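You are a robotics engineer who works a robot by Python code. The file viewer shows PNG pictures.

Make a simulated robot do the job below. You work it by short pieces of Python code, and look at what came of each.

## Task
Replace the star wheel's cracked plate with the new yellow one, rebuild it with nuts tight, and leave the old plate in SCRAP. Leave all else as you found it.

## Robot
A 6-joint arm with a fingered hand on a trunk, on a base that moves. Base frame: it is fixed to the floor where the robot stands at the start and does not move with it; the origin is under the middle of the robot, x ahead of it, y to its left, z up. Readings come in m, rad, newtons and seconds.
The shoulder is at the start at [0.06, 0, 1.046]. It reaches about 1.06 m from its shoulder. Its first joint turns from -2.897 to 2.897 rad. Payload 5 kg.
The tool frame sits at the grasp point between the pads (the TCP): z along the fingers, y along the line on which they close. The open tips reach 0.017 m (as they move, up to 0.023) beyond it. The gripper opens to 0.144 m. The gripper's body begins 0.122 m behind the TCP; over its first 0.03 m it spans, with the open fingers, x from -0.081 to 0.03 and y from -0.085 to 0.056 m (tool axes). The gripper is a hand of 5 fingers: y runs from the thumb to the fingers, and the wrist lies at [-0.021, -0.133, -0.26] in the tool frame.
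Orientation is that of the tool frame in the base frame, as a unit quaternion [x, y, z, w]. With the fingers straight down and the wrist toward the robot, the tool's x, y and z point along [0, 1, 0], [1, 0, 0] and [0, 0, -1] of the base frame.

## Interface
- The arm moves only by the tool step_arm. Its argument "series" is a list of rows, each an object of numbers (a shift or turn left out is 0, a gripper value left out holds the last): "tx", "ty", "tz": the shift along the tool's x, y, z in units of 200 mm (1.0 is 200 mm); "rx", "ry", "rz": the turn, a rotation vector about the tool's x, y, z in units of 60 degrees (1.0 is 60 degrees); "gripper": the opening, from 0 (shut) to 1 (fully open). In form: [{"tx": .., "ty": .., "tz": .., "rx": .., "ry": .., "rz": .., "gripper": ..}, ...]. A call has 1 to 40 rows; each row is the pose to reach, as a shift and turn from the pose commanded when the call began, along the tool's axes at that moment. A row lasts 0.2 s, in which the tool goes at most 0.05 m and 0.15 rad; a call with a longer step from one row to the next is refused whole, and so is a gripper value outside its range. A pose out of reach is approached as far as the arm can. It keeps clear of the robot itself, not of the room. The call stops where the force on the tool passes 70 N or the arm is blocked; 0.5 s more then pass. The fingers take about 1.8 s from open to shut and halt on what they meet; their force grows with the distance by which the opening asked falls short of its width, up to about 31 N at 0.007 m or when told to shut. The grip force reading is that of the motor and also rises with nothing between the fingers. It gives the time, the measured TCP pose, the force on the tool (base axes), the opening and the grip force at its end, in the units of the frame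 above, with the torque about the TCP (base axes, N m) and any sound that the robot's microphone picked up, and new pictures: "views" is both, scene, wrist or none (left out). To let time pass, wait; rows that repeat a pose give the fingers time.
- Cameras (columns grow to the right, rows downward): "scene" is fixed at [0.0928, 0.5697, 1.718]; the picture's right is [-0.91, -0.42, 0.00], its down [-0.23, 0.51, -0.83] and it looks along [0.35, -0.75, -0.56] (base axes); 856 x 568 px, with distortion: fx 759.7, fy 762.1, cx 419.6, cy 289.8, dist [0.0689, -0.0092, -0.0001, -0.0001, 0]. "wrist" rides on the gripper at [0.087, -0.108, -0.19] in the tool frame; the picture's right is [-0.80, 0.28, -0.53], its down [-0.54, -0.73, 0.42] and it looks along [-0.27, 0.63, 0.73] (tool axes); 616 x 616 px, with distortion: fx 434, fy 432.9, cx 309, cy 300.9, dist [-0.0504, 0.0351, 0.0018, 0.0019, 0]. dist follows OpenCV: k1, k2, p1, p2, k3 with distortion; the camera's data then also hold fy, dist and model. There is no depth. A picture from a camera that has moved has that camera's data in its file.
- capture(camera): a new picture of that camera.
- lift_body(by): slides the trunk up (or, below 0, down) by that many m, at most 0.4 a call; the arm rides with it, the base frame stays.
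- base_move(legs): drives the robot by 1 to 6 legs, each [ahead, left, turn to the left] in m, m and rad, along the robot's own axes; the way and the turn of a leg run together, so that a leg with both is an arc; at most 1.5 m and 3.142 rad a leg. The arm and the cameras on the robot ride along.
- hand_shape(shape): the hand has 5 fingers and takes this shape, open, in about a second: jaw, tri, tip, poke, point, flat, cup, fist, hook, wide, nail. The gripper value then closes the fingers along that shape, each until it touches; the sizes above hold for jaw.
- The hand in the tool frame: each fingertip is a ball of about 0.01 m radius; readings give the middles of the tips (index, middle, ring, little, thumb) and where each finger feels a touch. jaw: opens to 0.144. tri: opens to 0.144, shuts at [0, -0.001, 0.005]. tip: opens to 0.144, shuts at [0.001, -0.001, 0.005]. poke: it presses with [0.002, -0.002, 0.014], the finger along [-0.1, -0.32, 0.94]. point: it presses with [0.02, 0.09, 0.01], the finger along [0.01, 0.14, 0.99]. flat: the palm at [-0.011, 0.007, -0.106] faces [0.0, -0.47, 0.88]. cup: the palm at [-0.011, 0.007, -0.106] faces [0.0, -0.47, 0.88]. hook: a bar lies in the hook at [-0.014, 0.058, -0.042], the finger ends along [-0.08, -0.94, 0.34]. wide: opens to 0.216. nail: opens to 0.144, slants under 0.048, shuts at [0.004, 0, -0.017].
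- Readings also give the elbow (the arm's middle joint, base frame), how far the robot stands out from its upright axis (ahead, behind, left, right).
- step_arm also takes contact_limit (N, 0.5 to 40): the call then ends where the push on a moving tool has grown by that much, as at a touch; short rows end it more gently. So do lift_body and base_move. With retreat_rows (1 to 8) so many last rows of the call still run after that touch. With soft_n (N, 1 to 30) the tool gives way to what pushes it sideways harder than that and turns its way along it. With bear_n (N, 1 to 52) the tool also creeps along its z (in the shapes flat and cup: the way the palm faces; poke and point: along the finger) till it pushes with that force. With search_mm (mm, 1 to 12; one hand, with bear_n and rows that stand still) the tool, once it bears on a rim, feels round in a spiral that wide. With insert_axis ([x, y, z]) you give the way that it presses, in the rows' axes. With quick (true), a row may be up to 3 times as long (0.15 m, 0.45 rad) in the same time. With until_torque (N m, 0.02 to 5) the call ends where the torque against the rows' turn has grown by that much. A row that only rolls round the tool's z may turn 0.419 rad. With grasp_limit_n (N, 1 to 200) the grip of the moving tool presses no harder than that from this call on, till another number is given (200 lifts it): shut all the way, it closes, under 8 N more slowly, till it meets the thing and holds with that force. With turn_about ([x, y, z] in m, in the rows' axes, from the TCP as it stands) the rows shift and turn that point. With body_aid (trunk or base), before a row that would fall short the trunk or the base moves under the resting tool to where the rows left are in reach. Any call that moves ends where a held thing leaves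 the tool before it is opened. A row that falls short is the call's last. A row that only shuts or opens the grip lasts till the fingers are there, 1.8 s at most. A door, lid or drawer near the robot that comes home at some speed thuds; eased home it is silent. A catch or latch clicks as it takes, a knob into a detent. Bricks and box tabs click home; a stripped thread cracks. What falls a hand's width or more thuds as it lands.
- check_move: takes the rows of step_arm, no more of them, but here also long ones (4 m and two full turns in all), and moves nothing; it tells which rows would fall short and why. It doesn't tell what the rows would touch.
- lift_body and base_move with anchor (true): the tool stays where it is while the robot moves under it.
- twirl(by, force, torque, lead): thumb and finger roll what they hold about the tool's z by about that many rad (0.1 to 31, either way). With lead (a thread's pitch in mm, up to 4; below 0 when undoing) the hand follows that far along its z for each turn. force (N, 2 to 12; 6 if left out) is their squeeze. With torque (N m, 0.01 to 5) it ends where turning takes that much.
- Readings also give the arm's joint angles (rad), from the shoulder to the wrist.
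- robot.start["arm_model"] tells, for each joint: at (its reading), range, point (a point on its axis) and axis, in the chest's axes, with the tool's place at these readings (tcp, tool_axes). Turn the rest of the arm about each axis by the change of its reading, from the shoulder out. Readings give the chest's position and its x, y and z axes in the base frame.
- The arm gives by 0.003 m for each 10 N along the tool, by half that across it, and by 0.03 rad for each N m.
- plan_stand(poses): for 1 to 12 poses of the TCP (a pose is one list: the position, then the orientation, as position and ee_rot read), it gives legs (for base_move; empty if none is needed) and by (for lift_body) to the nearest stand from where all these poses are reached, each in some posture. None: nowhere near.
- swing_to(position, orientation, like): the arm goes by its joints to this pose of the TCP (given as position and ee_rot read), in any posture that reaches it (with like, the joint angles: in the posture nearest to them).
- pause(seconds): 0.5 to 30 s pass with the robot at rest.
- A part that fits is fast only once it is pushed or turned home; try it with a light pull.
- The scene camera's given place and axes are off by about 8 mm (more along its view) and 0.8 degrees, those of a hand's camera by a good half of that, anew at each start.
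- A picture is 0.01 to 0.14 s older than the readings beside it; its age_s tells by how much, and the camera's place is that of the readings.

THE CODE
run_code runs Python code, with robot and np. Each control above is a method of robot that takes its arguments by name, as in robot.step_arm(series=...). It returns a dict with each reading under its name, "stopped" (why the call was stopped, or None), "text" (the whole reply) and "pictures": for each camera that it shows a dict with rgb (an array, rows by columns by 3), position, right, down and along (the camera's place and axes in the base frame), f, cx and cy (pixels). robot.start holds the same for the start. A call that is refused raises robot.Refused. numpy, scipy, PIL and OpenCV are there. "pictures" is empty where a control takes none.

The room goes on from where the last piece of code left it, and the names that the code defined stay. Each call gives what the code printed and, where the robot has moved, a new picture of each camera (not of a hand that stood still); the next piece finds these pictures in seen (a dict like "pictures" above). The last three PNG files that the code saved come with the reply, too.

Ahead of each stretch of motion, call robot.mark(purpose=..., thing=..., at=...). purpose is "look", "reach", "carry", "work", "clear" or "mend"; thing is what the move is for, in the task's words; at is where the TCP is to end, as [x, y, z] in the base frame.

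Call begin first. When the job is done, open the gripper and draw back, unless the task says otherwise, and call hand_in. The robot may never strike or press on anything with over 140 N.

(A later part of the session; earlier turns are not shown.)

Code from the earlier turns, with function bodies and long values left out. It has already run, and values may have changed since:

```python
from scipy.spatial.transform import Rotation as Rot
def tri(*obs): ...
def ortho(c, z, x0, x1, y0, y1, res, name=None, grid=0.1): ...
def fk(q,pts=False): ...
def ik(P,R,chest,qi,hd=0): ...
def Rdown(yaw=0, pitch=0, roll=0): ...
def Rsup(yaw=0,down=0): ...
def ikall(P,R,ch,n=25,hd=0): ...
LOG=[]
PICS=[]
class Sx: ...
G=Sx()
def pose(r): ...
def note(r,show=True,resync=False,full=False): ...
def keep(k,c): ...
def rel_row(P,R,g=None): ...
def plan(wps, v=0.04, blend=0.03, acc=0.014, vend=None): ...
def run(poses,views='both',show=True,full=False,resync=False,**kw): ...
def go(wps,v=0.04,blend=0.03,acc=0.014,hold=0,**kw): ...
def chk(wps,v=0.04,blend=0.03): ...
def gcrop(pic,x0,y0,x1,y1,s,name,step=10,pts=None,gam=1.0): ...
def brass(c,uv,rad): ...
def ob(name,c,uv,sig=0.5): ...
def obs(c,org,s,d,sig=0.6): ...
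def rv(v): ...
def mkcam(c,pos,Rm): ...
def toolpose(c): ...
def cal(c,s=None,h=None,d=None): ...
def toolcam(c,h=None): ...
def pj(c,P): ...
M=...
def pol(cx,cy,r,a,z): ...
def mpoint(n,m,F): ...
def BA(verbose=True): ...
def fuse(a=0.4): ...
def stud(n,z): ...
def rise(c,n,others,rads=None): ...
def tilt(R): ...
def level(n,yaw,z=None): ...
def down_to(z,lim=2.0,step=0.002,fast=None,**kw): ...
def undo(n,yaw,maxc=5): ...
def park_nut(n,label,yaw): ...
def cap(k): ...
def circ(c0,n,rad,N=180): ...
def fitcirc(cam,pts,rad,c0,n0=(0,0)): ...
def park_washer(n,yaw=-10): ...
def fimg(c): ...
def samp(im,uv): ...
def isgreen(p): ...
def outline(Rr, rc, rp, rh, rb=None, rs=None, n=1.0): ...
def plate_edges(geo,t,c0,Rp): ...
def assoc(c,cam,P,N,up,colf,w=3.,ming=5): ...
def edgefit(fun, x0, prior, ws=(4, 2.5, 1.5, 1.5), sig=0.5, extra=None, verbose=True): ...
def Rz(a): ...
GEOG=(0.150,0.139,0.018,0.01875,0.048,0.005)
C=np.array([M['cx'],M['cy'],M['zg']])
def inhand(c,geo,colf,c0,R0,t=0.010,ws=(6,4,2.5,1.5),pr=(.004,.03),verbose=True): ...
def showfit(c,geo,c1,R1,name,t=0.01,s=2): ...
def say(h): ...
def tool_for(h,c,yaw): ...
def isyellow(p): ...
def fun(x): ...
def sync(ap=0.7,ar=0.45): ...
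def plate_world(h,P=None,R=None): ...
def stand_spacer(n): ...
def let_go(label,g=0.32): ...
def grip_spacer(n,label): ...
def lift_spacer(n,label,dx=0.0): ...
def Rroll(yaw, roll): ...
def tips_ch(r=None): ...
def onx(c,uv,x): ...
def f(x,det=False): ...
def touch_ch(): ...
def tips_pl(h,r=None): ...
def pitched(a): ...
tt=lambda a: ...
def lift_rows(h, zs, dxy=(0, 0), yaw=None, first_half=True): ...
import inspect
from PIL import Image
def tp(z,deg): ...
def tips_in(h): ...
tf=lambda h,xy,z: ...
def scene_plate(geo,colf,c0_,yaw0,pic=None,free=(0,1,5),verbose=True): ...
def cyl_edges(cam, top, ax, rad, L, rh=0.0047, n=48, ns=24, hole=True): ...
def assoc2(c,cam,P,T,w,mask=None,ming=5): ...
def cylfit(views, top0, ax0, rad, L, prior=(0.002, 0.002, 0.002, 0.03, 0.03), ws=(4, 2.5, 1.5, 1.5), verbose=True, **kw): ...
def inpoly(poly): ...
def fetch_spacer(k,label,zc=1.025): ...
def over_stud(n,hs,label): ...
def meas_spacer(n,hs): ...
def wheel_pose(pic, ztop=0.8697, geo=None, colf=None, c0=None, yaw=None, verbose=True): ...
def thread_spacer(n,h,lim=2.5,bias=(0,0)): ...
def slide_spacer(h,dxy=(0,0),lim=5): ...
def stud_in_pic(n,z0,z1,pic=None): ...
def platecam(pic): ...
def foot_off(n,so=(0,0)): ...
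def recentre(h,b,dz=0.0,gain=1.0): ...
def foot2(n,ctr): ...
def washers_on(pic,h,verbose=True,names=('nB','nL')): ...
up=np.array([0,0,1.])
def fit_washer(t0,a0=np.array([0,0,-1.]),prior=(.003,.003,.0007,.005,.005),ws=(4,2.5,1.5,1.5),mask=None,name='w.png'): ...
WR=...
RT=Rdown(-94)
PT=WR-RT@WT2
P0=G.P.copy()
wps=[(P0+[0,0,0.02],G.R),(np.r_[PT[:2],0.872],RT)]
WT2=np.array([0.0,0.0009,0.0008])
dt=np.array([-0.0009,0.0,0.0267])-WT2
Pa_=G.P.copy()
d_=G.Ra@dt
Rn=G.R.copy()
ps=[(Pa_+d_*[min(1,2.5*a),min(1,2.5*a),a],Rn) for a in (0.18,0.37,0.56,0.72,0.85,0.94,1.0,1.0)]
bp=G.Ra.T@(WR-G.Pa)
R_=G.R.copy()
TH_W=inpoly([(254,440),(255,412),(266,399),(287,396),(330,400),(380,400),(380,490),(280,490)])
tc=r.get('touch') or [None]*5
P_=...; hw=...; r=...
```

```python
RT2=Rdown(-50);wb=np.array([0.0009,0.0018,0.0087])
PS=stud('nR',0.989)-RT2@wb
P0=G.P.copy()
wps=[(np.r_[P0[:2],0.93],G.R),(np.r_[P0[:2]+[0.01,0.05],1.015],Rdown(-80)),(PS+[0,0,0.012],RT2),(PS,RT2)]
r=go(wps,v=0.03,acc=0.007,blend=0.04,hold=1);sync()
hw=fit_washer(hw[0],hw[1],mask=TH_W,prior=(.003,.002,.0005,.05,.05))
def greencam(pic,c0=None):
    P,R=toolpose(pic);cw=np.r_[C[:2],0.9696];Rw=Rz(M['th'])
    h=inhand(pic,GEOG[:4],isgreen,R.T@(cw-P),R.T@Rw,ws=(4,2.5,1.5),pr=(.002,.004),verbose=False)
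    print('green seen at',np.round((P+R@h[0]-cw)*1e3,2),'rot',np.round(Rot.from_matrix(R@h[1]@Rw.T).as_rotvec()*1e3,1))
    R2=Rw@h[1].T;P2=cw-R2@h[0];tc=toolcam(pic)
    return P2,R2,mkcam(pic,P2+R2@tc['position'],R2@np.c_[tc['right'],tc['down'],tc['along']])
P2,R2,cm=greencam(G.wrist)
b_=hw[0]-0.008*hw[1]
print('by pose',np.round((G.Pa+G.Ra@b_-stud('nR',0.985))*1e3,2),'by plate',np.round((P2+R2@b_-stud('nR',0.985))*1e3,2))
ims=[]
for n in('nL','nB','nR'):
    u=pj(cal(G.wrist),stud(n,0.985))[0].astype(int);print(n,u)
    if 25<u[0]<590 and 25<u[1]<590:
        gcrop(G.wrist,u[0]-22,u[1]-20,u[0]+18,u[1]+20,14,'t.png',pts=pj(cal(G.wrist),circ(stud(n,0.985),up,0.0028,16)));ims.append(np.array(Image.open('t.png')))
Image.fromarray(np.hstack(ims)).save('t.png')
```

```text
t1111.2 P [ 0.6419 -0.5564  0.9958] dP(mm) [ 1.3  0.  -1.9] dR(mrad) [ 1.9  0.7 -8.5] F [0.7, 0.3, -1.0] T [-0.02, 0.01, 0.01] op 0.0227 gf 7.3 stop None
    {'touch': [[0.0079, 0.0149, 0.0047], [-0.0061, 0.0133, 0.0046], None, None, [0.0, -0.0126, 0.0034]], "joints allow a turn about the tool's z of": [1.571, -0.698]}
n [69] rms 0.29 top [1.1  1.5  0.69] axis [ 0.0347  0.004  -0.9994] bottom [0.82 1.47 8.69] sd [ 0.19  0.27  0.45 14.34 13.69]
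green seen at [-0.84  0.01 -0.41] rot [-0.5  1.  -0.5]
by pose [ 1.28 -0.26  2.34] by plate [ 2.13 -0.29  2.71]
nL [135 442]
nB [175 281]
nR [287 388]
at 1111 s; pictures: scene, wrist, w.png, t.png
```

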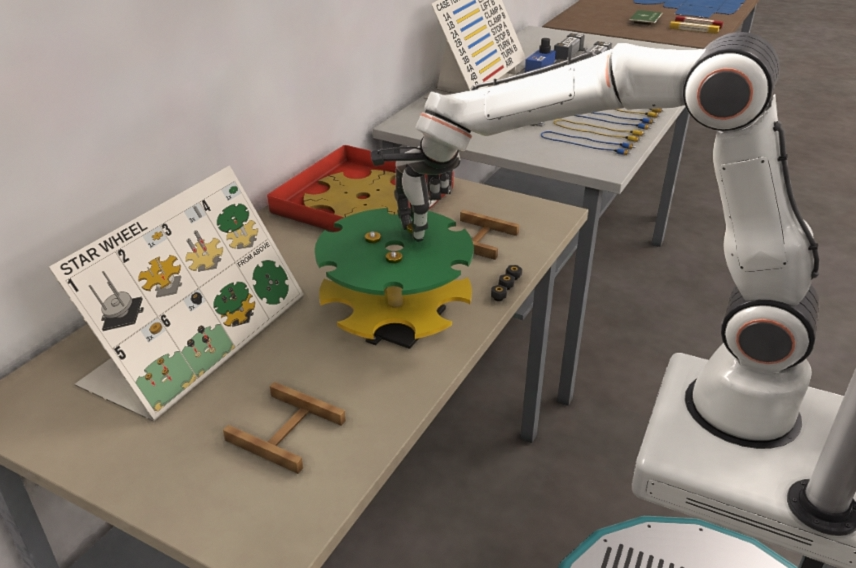

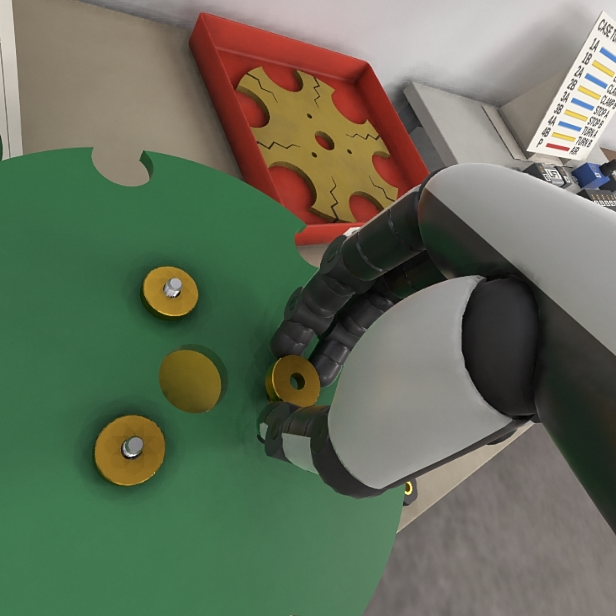

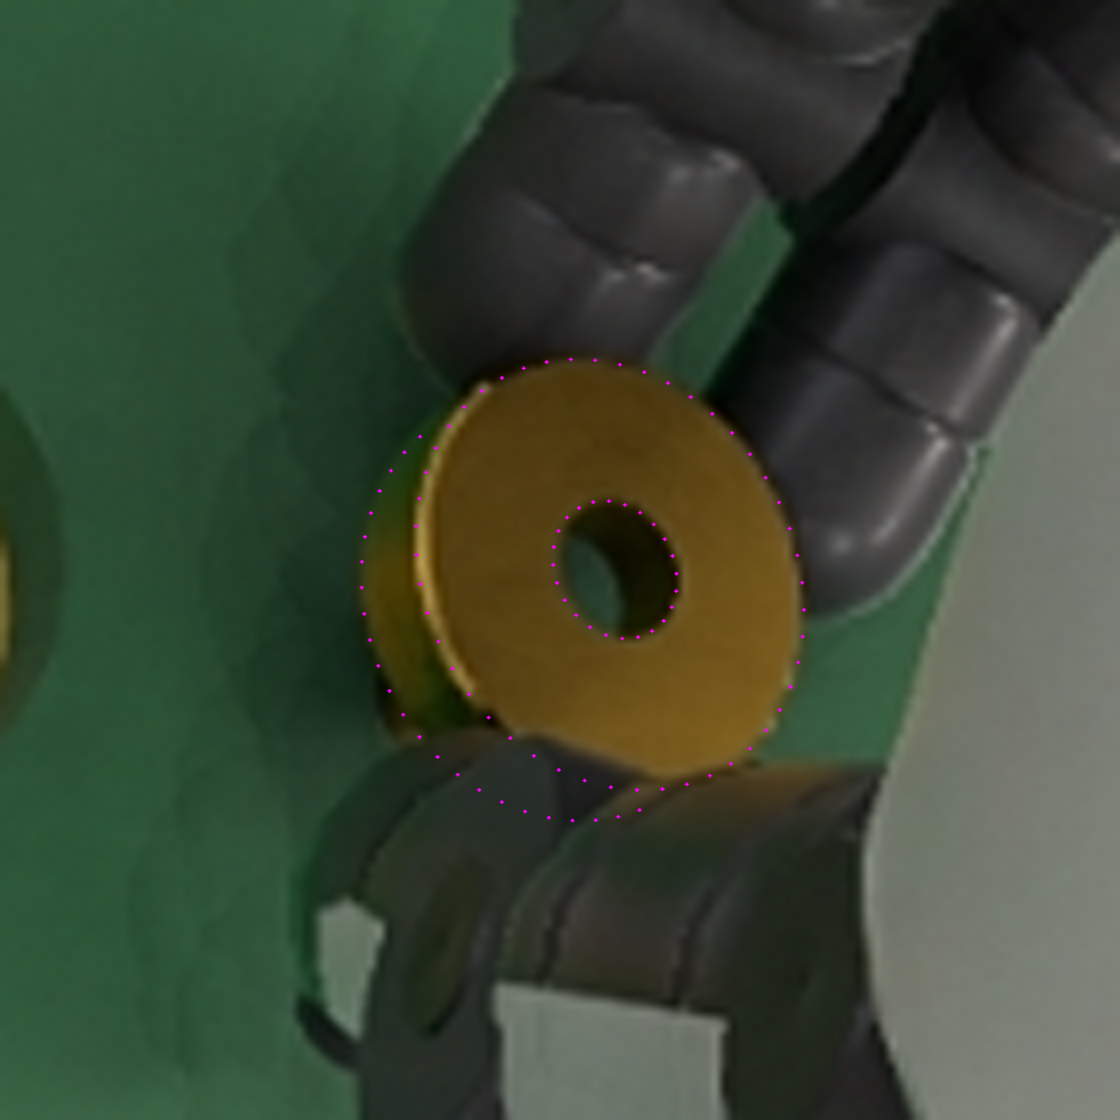

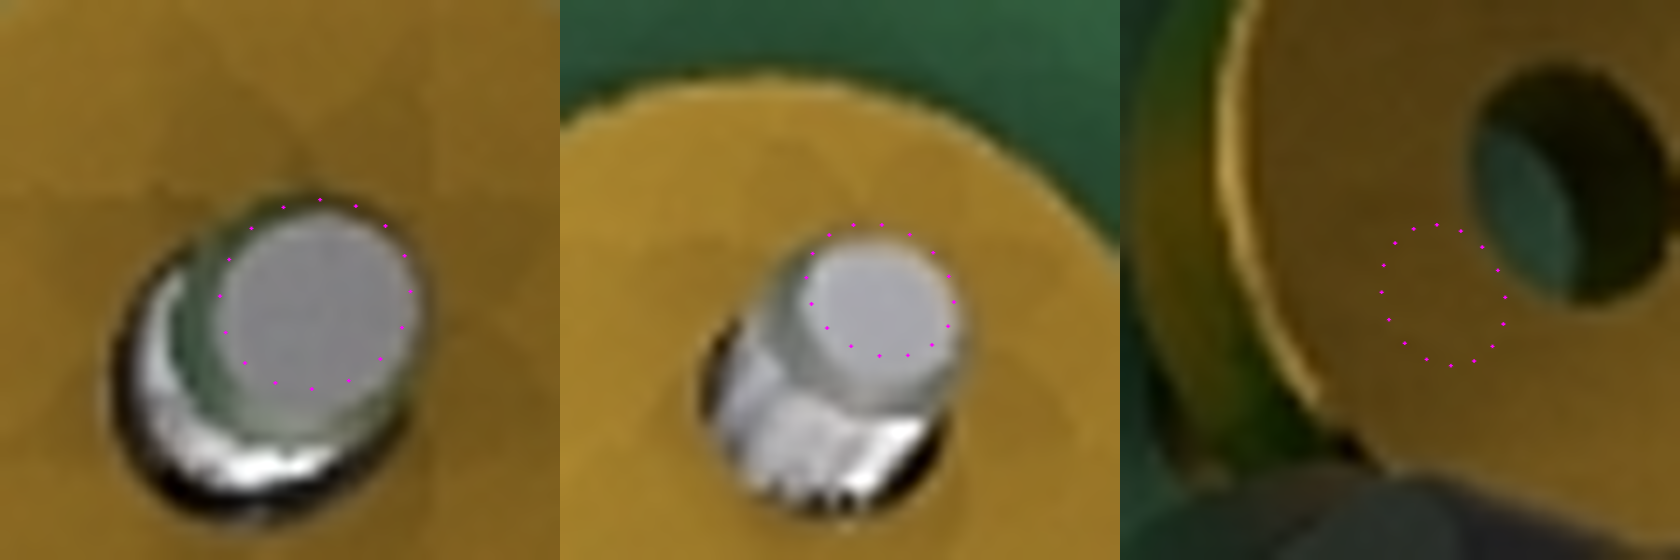

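```python
P_,R_=G.P+[-0.0018,0.0003,0],G.R.copy()
r=run([(P_+[0,0,-z],R_) for z in (0.0,0.001,0.0025,0.004,0.0055,0.007,0.008,0.009)],contact_limit=2.5);sync()
hw=fit_washer(hw[0],hw[1],mask=TH_W,prior=(.003,.002,.0005,.05,.05))
P2,R2,cm=greencam(G.wrist);b_=hw[0]-0.008*hw[1]
print('by pose',np.round((G.Pa+G.Ra@b_-stud('nR',0.985))*1e3,2),'by plate',np.round((P2+R2@b_-stud('nR',0.985))*1e3,2))
gcrop(G.wrist,265,350,325,410,16,'t.png',pts=pj(cm,circ(stud('nR',0.985),up,0.0028,16)))
```

```text
t1113.1 P [ 0.6411 -0.5545  0.9875] dP(mm) [ 1.2  1.9 -0. ] dR(mrad) [ 1.2  0.7 -4.4] F [-0.3, 0.6, -0.5] T [-0.02, -0.02, -0.02] op 0.0222 gf 7.4 stop None
    {'touch': [[0.0071, 0.0146, 0.0048], [-0.0071, 0.0134, 0.0054], None, None, [-0.001, -0.013, 0.0036]], "joints allow a turn about the tool's z of": [1.571, -0.524]}
n [70] rms 0.292 top [0.83 1.72 0.64] axis [ 0.0851  0.0225 -0.9961] bottom [0.15 1.54 8.61] sd [ 0.2   0.28  0.45 14.88 14.08]
green seen at [-0.23  1.22 -0.25] rot [-0.7  0.8 -0.6]
by pose [-0.11  0.52 -6.01] by plate [ 0.14 -0.73 -5.81]
at 1113 s; pictures: scene, wrist, w.png, t.png
```

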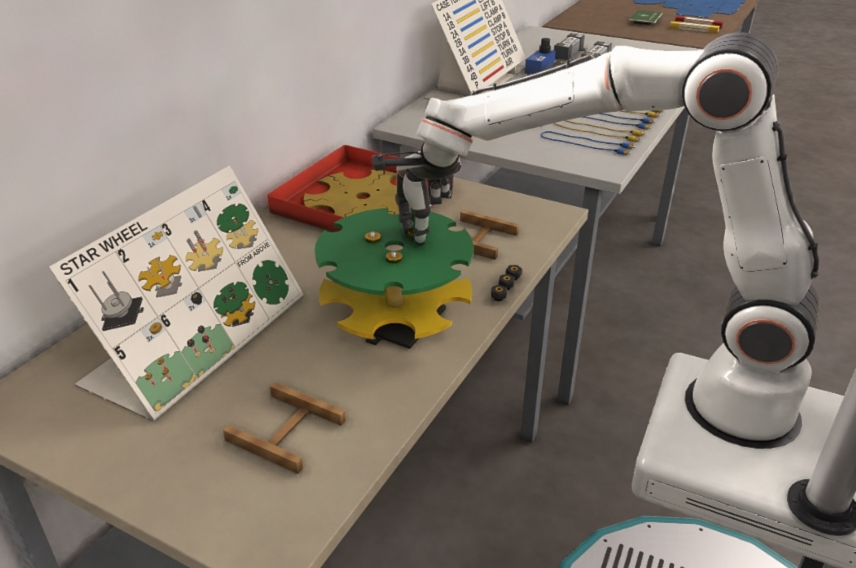

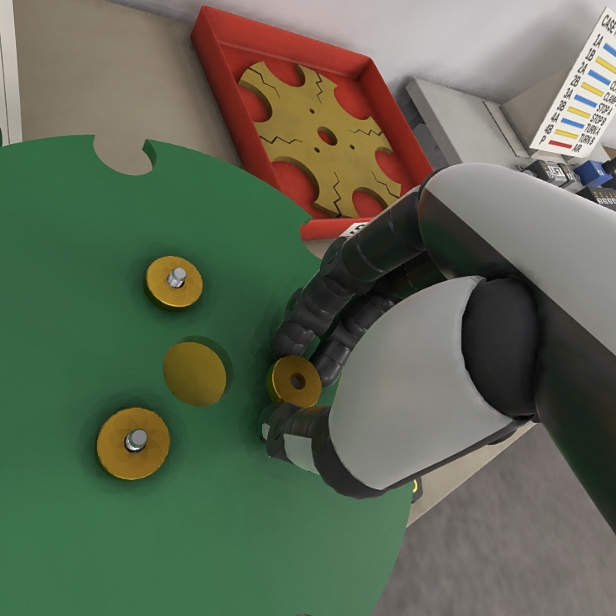

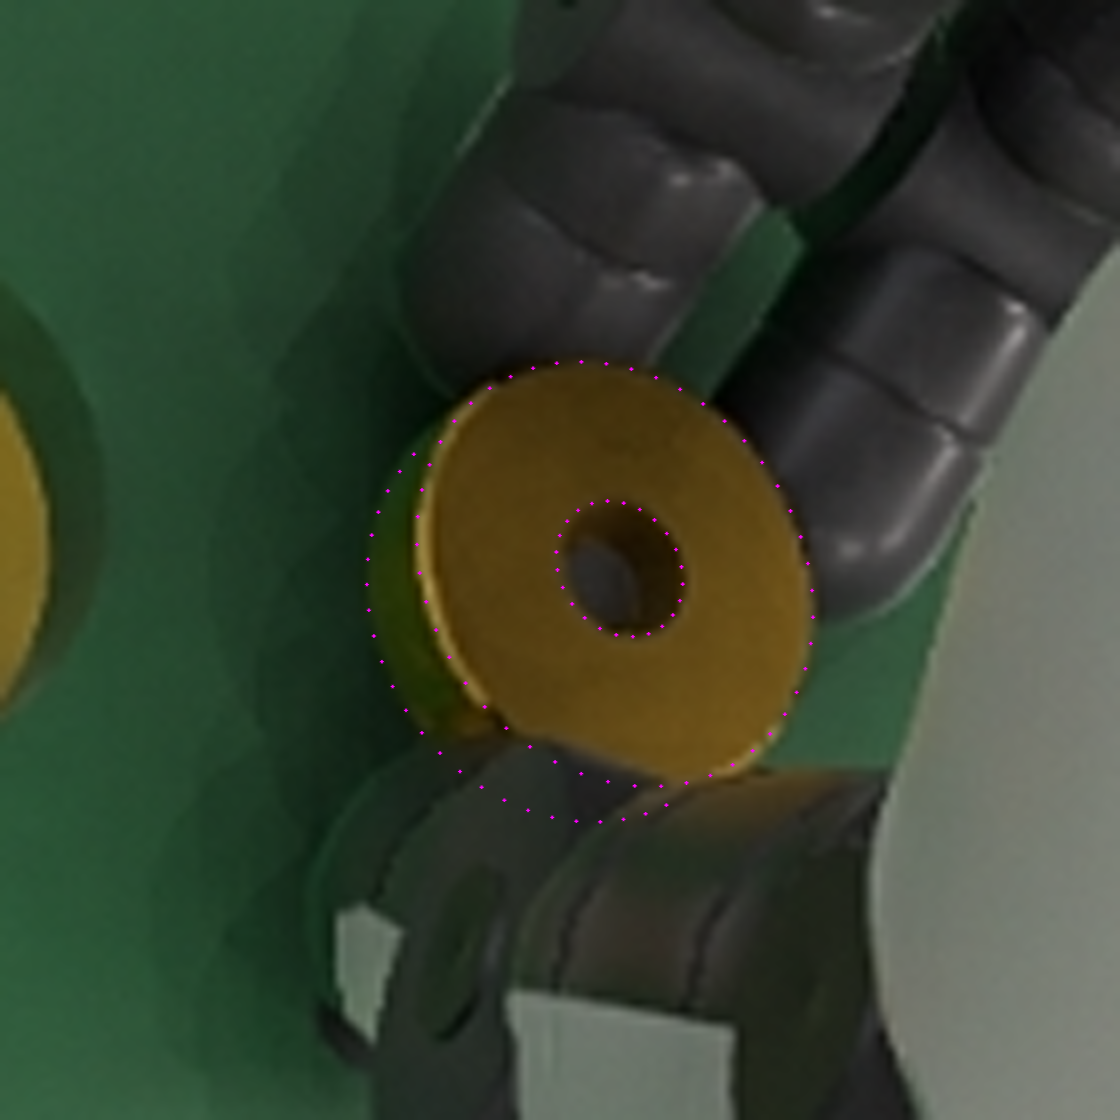

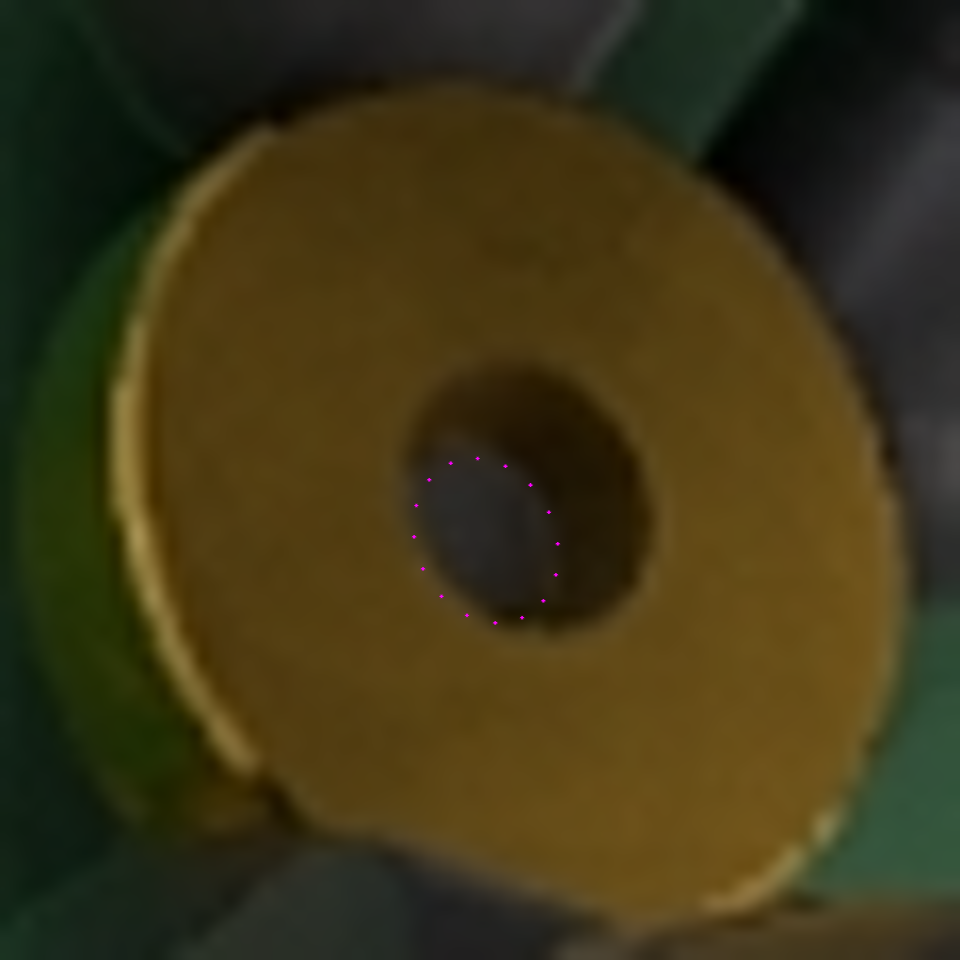

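```python
P_,R_=G.P+G.R@np.array([0.0008,0,0]),G.R.copy()
robot.mark(purpose='clear',thing='third washer',at=[float(v) for v in P_+[0,0,0.04]])
r=run([(P_,R_),(P_,R_,0.30)]);sync()
P2,R2,cm=greencam(G.wrist)
hw=fit_washer(R2.T@(stud('nR',0.9777)-P2),R2.T@up,mask=None,prior=(.001,.001,.002,.1,.1))
print('top',np.round((P2+R2@hw[0]-stud('nR',0.9776))*1e3,2),'axis',R2@hw[1])
```

```text
t1115.0 P [ 0.6411 -0.5544  0.9877] dP(mm) [-0.4  1.   0.1] dR(mrad) [ 0.9  0.7 -1.9] F [-0.1, 0.0, -0.3] T [-0.01, -0.01, 0.02] op 0.0434 gf 0.0 stop None
    {"joints allow a turn about the tool's z of": [1.571, -0.524]}
green seen at [-0.27  1.25 -0.25] rot [-0.5  1.  -0.5]
n [79] rms 0.356 top [ 1.18  1.06 10.74] axis [ 0.0239 -0.0266 -0.9994] bottom [ 0.99  1.27 18.74] sd [ 0.3   0.4   0.75 12.54 13.62]
top [ 0.63  0.33 -0.34] axis [0.0004 0.0339 0.9994]
at 1115 s; pictures: scene, wrist, w.png
```

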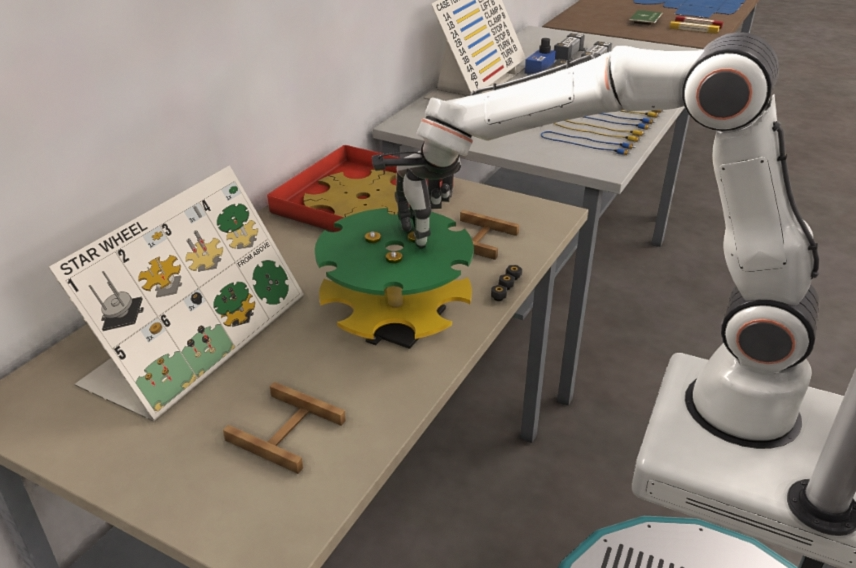

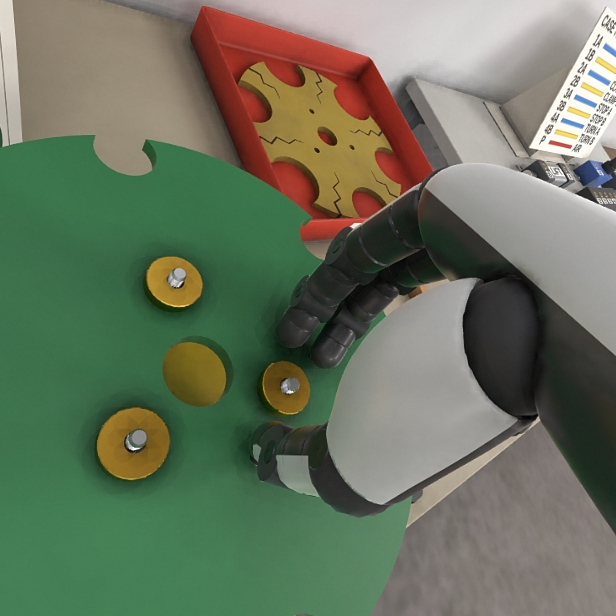

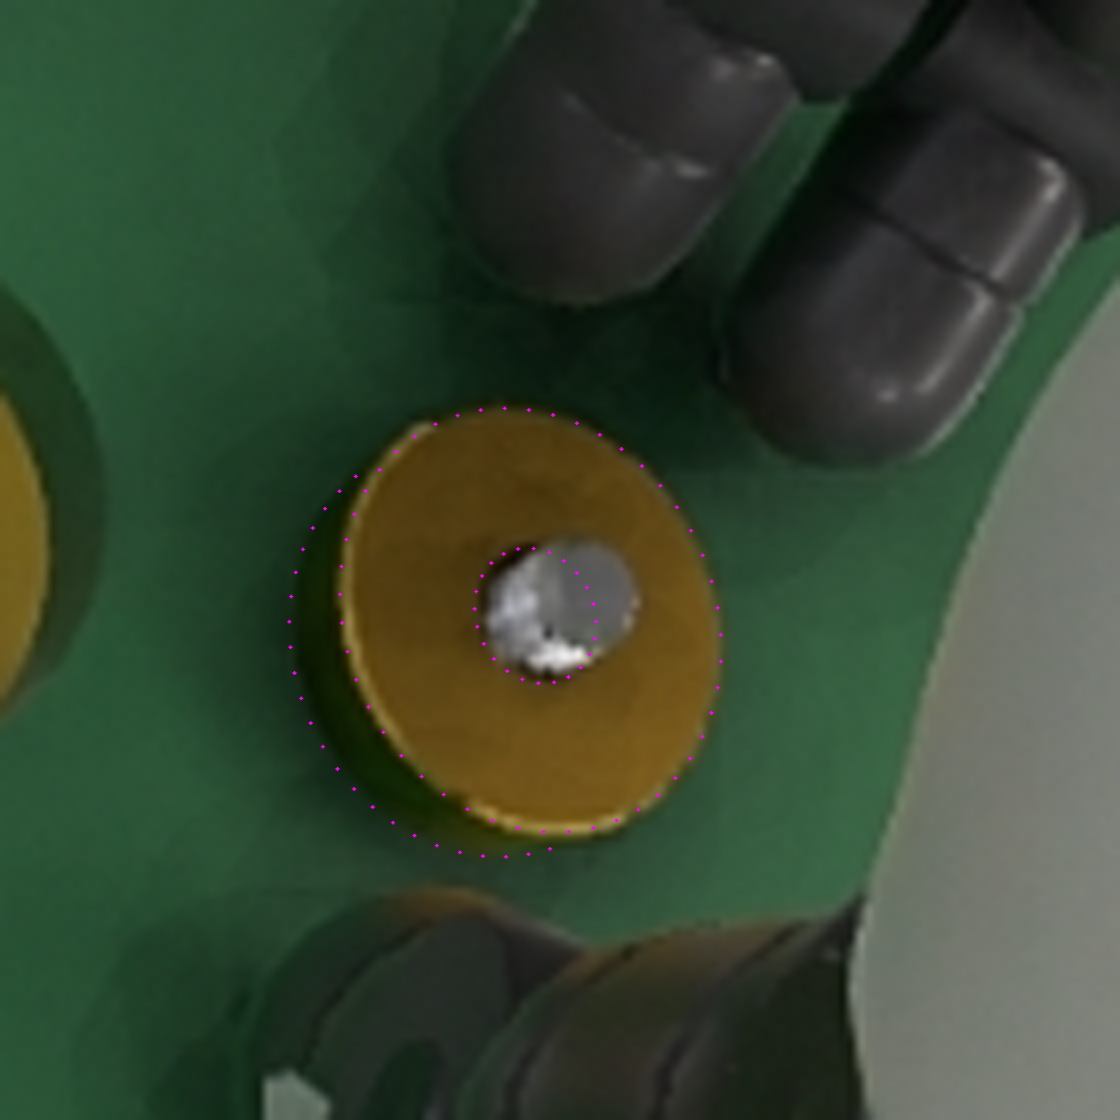

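```python
for i in range(3,32):
    l=LOG[i];ex={k:v for k,v in l.items() if k not in('stopped','text','clock','position','ee_rot','ft_force','wrist_torque','opening','grip_force','shape','fingertips','joint angles','elbow','trunk travel left (down, up)','robot x, y, heading','stands out','chest position','chest axes','touch','mean force')}
    R_=Rot.from_quat(l['ee_rot']).as_matrix()
    print(i,l['clock'],l['position'],'yaw %.1f'%np.degrees(np.arctan2(R_[1,1],R_[0,1])),np.round(R_[:2,2],3),l['ft_force'],l['wrist_torque'],l['opening'],l['grip_force'],(l.get('stopped') or '')[:90],ex)
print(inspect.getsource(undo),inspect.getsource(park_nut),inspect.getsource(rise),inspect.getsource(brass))
```

```text
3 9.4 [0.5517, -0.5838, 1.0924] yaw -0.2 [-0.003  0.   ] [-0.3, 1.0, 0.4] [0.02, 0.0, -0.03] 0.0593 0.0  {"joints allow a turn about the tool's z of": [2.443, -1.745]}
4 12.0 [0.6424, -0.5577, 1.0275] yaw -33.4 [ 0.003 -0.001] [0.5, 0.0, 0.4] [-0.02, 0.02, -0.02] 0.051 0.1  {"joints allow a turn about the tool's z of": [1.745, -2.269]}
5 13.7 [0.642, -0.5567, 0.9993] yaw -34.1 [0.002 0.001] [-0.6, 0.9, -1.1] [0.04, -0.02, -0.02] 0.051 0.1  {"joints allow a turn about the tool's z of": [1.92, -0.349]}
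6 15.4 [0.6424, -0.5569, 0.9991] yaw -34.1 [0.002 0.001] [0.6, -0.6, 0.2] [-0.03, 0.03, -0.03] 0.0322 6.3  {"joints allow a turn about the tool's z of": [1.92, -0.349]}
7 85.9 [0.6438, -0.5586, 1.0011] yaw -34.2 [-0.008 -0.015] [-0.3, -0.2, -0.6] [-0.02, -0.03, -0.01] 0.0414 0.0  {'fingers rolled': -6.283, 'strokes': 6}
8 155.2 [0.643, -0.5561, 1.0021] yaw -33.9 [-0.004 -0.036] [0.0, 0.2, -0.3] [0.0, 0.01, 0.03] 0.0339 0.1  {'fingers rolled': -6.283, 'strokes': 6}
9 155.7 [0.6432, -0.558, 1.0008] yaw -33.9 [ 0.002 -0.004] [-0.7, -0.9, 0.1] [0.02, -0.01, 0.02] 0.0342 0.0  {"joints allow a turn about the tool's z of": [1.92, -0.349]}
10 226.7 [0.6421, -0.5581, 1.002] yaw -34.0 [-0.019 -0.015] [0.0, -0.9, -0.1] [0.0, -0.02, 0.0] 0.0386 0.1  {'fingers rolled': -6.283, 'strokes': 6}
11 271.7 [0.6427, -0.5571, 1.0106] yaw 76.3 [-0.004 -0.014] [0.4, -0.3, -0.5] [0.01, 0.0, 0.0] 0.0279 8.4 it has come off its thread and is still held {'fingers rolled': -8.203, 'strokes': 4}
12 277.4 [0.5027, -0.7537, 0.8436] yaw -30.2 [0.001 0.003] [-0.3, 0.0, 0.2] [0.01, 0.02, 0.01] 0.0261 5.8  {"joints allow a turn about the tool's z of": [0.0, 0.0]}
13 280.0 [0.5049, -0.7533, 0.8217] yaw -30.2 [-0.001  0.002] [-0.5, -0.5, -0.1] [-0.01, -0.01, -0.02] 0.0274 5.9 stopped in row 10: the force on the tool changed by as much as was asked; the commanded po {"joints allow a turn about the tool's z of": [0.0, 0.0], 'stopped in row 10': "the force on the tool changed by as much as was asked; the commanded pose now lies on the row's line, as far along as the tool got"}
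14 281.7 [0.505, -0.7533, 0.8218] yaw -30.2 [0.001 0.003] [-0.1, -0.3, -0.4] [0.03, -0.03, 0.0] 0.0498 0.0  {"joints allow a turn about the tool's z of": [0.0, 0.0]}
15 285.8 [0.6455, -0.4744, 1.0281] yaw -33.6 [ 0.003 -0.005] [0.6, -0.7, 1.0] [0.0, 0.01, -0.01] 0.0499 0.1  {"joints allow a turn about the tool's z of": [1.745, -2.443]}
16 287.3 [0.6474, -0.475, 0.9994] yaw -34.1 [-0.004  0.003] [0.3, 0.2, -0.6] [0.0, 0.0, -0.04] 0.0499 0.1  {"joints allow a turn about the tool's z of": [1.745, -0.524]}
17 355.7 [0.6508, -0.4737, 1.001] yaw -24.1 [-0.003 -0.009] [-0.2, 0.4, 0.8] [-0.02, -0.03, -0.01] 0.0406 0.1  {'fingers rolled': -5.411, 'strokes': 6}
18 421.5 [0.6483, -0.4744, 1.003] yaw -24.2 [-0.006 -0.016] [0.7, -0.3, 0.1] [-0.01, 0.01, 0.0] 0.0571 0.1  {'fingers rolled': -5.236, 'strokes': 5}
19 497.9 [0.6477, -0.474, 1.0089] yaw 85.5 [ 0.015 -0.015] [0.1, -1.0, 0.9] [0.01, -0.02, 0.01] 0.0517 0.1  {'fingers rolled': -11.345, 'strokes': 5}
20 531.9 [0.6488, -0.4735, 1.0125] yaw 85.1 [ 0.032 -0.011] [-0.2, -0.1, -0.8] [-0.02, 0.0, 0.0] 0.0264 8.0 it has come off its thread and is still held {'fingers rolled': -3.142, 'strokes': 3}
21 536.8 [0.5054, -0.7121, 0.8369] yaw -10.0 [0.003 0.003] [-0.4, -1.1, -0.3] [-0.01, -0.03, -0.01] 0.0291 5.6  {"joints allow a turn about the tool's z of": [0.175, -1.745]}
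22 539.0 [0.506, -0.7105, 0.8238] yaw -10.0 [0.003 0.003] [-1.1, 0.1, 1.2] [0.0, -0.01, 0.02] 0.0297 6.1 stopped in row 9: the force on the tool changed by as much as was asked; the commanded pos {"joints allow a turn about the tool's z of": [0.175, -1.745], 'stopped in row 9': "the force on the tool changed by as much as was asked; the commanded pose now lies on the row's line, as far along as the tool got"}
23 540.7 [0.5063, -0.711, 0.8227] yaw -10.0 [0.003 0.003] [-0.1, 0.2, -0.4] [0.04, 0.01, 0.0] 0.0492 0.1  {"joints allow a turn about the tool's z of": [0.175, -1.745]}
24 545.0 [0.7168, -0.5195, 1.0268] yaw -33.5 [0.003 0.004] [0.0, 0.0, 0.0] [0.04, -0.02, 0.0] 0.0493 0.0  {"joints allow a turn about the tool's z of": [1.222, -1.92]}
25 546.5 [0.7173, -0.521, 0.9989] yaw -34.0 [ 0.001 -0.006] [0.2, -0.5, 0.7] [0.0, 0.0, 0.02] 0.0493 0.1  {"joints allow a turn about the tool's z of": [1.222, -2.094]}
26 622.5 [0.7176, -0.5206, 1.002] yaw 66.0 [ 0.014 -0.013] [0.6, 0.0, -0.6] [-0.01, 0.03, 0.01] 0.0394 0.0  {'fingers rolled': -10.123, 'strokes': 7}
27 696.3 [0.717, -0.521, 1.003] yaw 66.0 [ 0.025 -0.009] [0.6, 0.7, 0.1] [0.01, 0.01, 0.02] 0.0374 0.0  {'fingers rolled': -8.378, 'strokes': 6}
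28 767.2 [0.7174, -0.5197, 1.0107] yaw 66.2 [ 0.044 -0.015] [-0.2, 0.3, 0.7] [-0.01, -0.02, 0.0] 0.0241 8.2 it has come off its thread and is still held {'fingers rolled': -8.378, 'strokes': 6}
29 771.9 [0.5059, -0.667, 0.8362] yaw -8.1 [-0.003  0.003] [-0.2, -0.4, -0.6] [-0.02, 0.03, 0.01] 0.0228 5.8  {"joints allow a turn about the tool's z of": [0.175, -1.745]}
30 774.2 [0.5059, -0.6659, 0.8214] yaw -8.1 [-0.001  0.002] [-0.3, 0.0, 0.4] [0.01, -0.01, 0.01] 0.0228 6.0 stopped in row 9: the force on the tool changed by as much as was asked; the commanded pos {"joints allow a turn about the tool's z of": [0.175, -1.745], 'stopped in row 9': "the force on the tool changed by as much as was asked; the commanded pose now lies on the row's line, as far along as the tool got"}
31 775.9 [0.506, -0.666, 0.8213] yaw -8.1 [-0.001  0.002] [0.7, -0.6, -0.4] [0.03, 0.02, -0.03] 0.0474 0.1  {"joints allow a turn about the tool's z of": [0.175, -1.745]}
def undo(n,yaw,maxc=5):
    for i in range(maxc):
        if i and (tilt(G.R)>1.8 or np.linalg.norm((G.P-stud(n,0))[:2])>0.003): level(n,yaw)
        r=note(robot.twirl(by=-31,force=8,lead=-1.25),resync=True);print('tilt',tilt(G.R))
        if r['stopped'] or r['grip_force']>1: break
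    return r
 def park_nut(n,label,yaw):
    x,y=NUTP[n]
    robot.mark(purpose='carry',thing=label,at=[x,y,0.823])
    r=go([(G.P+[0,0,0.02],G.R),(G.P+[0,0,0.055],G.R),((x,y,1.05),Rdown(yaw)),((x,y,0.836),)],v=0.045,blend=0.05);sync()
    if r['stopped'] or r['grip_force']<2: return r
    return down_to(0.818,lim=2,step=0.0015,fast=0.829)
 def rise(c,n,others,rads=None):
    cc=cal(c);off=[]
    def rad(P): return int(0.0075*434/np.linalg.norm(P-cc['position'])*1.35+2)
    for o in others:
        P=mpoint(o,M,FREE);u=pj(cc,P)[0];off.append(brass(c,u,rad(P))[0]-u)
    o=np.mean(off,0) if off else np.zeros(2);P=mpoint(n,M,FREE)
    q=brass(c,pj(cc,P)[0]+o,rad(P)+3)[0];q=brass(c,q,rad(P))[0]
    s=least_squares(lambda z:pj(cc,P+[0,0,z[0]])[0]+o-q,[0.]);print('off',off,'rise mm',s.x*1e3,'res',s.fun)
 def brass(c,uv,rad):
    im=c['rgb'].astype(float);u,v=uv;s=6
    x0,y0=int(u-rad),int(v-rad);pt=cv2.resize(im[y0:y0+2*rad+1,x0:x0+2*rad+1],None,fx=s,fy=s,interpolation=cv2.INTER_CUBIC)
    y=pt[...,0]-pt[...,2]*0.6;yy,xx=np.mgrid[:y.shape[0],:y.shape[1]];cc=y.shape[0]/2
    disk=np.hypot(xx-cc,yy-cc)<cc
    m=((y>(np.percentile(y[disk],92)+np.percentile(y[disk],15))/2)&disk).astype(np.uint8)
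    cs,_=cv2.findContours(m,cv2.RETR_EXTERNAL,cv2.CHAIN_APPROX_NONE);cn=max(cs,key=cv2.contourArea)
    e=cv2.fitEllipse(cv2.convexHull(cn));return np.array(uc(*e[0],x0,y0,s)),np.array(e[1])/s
at 1115 s; pictures: none, as the robot has not moved
```

```python
for i in (7,11,17,26): print(LOG[i]['text'][:900],'\n----')
print([(p['id'],tuple(np.round(p['P'],3))) for p in PICS if p['cam']=='wrist' and p['id']<34])
```

```text
clock: 85.9
position: [0.6438, -0.5586, 1.0011]
ee_rot: [0.884, 0.468, -0.007, 0.005]
ft_force: [-0.3, -0.2, -0.6]
mean force: [-0.35, 0.34, -0.26]
wrist_torque: [-0.02, -0.03, -0.01]
opening: 0.0414
grip_force: 0.0
shape: tip
fingertips: [[0.0009, 0.0317, 0.006], [-0.0124, -0.0049, -0.0666], [-0.0365, -0.0094, -0.0787], [-0.051, -0.0122, -0.0885], [0.0005, -0.0329, 0.004]]
joint angles: [0.079, 0.208, 0.0, 1.759, -0.721, 0.771, 0.634]
elbow: [0.1297, -0.4658, 1.3838]
trunk travel left (down, up): [-0.455, 0.135]
robot x, y, heading: [-0.0391, -0.4558, -0.006]
stands out: [0.749, 0.319, 0.319, 0.319]
chest position: [-0.0398, -0.4546, 1.0468]
chest axes: [[1.0, -0.0047, -0.0011], [0.0047, 1.0, -0.0002], [0.0011, 0.0002, 1.0]]
fingers rolled: -6.283
strokes: 6 
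----
clock: 271.7
position: [0.6427, -0.5571, 1.0106]
ee_rot: [0.119, 0.993, -0.007, -0.001]
ft_force: [0.4, -0.3, -0.5]
wrist_torque: [0.01, 0.0, 0.0]
opening: 0.0279
grip_force: 8.4
shape: tip
fingertips: [[-0.0005, 0.0239, 0.0061], [-0.0124, -0.0033, -0.0828], [-0.0364, -0.0054, -0.093], [-0.0524, -0.0084, -0.0999], [-0.0005, -0.0244, 0.0043]]
touch: [[0.001, 0.0165, 0.0041], -, -, -, [-0.0008, -0.0165, 0.0042]]
joint angles: [0.36, 0.646, 0.0, 1.098, 0.058, 1.817, -2.346]
elbow: [0.2493, -0.5453, 1.3031]
trunk travel left (down, up): [-0.455, 0.135]
robot x, y, heading: [-0.0391, -0.4558, -0.006]
stands out: [0.779, 0.319, 0.319, 0.319]
chest position: [-0.0404, -0.4543, 1.0454]
chest axes: [[1.0, -0.0047, -0.0015], [0.0047, 1.0, 0.0002], [0.0015, -0.0002, 1.0]]
fingers rolled: -8.203
strokes: 4
stopped: it has come off its thread and is still held 
----
clock: 355.7
position: [0.6508, -0.4737, 1.001]
ee_rot: [0.839, 0.544, -0.004, 0.003]
ft_force: [-0.2, 0.4, 0.8]
mean force: [0.06, 0.1, 0.17]
wrist_torque: [-0.02, -0.03, -0.01]
opening: 0.0406
grip_force: 0.1
shape: tip
fingertips: [[0.0, 0.0315, 0.0054], [-0.0121, -0.0057, -0.068], [-0.0359, -0.01, -0.0784], [-0.0506, -0.0117, -0.0882], [-0.0008, -0.0327, 0.0037]]
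joint angles: [-0.038, 0.197, 0.0, 1.773, -0.667, 0.737, 0.572]
elbow: [0.1295, -0.45, 1.3852]
trunk travel left (down, up): [-0.455, 0.135]
robot x, y, heading: [-0.0391, -0.4558, -0.006]
stands out: [0.758, 0.319, 0.319, 0.319]
chest position: [-0.0401, -0.4548, 1.045]
chest axes: [[1.0, -0.0047, -0.0011], [0.0047, 1.0, -0.0004], [0.0011, 0.0004, 1.0]]
fingers rolled: -5.411
strokes: 6 
----
clock: 622.5
position: [0.7176, -0.5206, 1.002]
ee_rot: [0.208, 0.978, -0.005, 0.008]
ft_force: [0.6, 0.0, -0.6]
mean force: [0.05, -0.22, -0.02]
wrist_torque: [-0.01, 0.03, 0.01]
opening: 0.0394
grip_force: 0.0
shape: tip
fingertips: [[0.0001, 0.0306, 0.006], [-0.0123, -0.0061, -0.0672], [-0.0346, -0.0098, -0.079], [-0.0519, -0.011, -0.0892], [-0.0002, -0.0304, 0.0035]]
joint angles: [0.281, 0.761, 0.0, 0.93, 0.15, 1.649, -2.042]
elbow: [0.2785, -0.5289, 1.2752]
trunk travel left (down, up): [-0.455, 0.135]
robot x, y, heading: [-0.0391, -0.4558, -0.006]
stands out: [0.85, 0.319, 0.319, 0.319]
chest position: [-0.0384, -0.4559, 1.0461]
chest axes: [[1.0, -0.0047, -0.0017], [0.0047, 1.0, 0.0], [0.0017, -0.0001, 1.0]]
fingers rolled: -10.123
strokes: 7 
----
[(1, (np.float64(0.113), np.float64(-0.465), np.float64(1.036))), (3, (np.float64(0.07), np.float64(-0.919), np.float64(1.034))), (6, (np.float64(0.36), np.float64(-0.698), np.float64(1.111))), (8, (np.float64(0.552), np.float64(-0.584), np.float64(1.092))), (10, (np.float64(0.642), np.float64(-0.558), np.float64(1.028))), (12, (np.float64(0.642), np.float64(-0.557), np.float64(0.999))), (13, (np.float64(0.644), np.float64(-0.559), np.float64(1.001))), (14, (np.float64(0.643), np.float64(-0.556), np.float64(1.002))), (15, (np.float64(0.643), np.float64(-0.557), np.float64(1.011))), (17, (np.float64(0.503), np.float64(-0.754), np.float64(0.844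))), (19, (np.float64(0.505), np.float64(-0.753), np.float64(0.822))), (21, (np.float64(0.646), np.float64(-0.474), np.float64(1.028))), (22, (np.float64(0.649), np.float64(-0.474), np.float64(1.012))), (24, (np.float64(0.505), np.float64(-0.712), np.float64(0.837))), (26, (np.float64(0.506), np.float64(-0.71), np.float64(0.824))), (28, (np.float64(0.717), np.float64(-0.52), np.float64(1.027))), (29, (np.float64(0.717), np.float64(-0.52), np.float64(1.011))), (31, (np.float64(0.506), np.float64(-0.667), np.float64(0.836))), (33, (np.float64(0.506), np.float64(-0.666), np.float64(0.821)))]
at 1115 s; pictures: none, as the robot has not moved
```

```python
ims=[]
for i in (12,15,33):
    gcrop(PICS[i],240,320,360,440,5,'t.png',gam=0.6);ims.append(np.array(Image.open('t.png')))
Image.fromarray(np.hstack(ims)).save('w.png')
gcrop(PICS[10],60,230,400,560,4,'w2.png',gam=0.7)
p=[p for p in PICS if p['cam']=='wrist' and abs(p['P'][2]-0.8181)<0.0003 and abs(p['P'][0]-0.5999)<0.001][0]
gcrop(p,0,470,230,616,6,'w3.png',gam=0.6)
```

```text
at 1115 s; pictures: w.png, w2.png, w3.png
```

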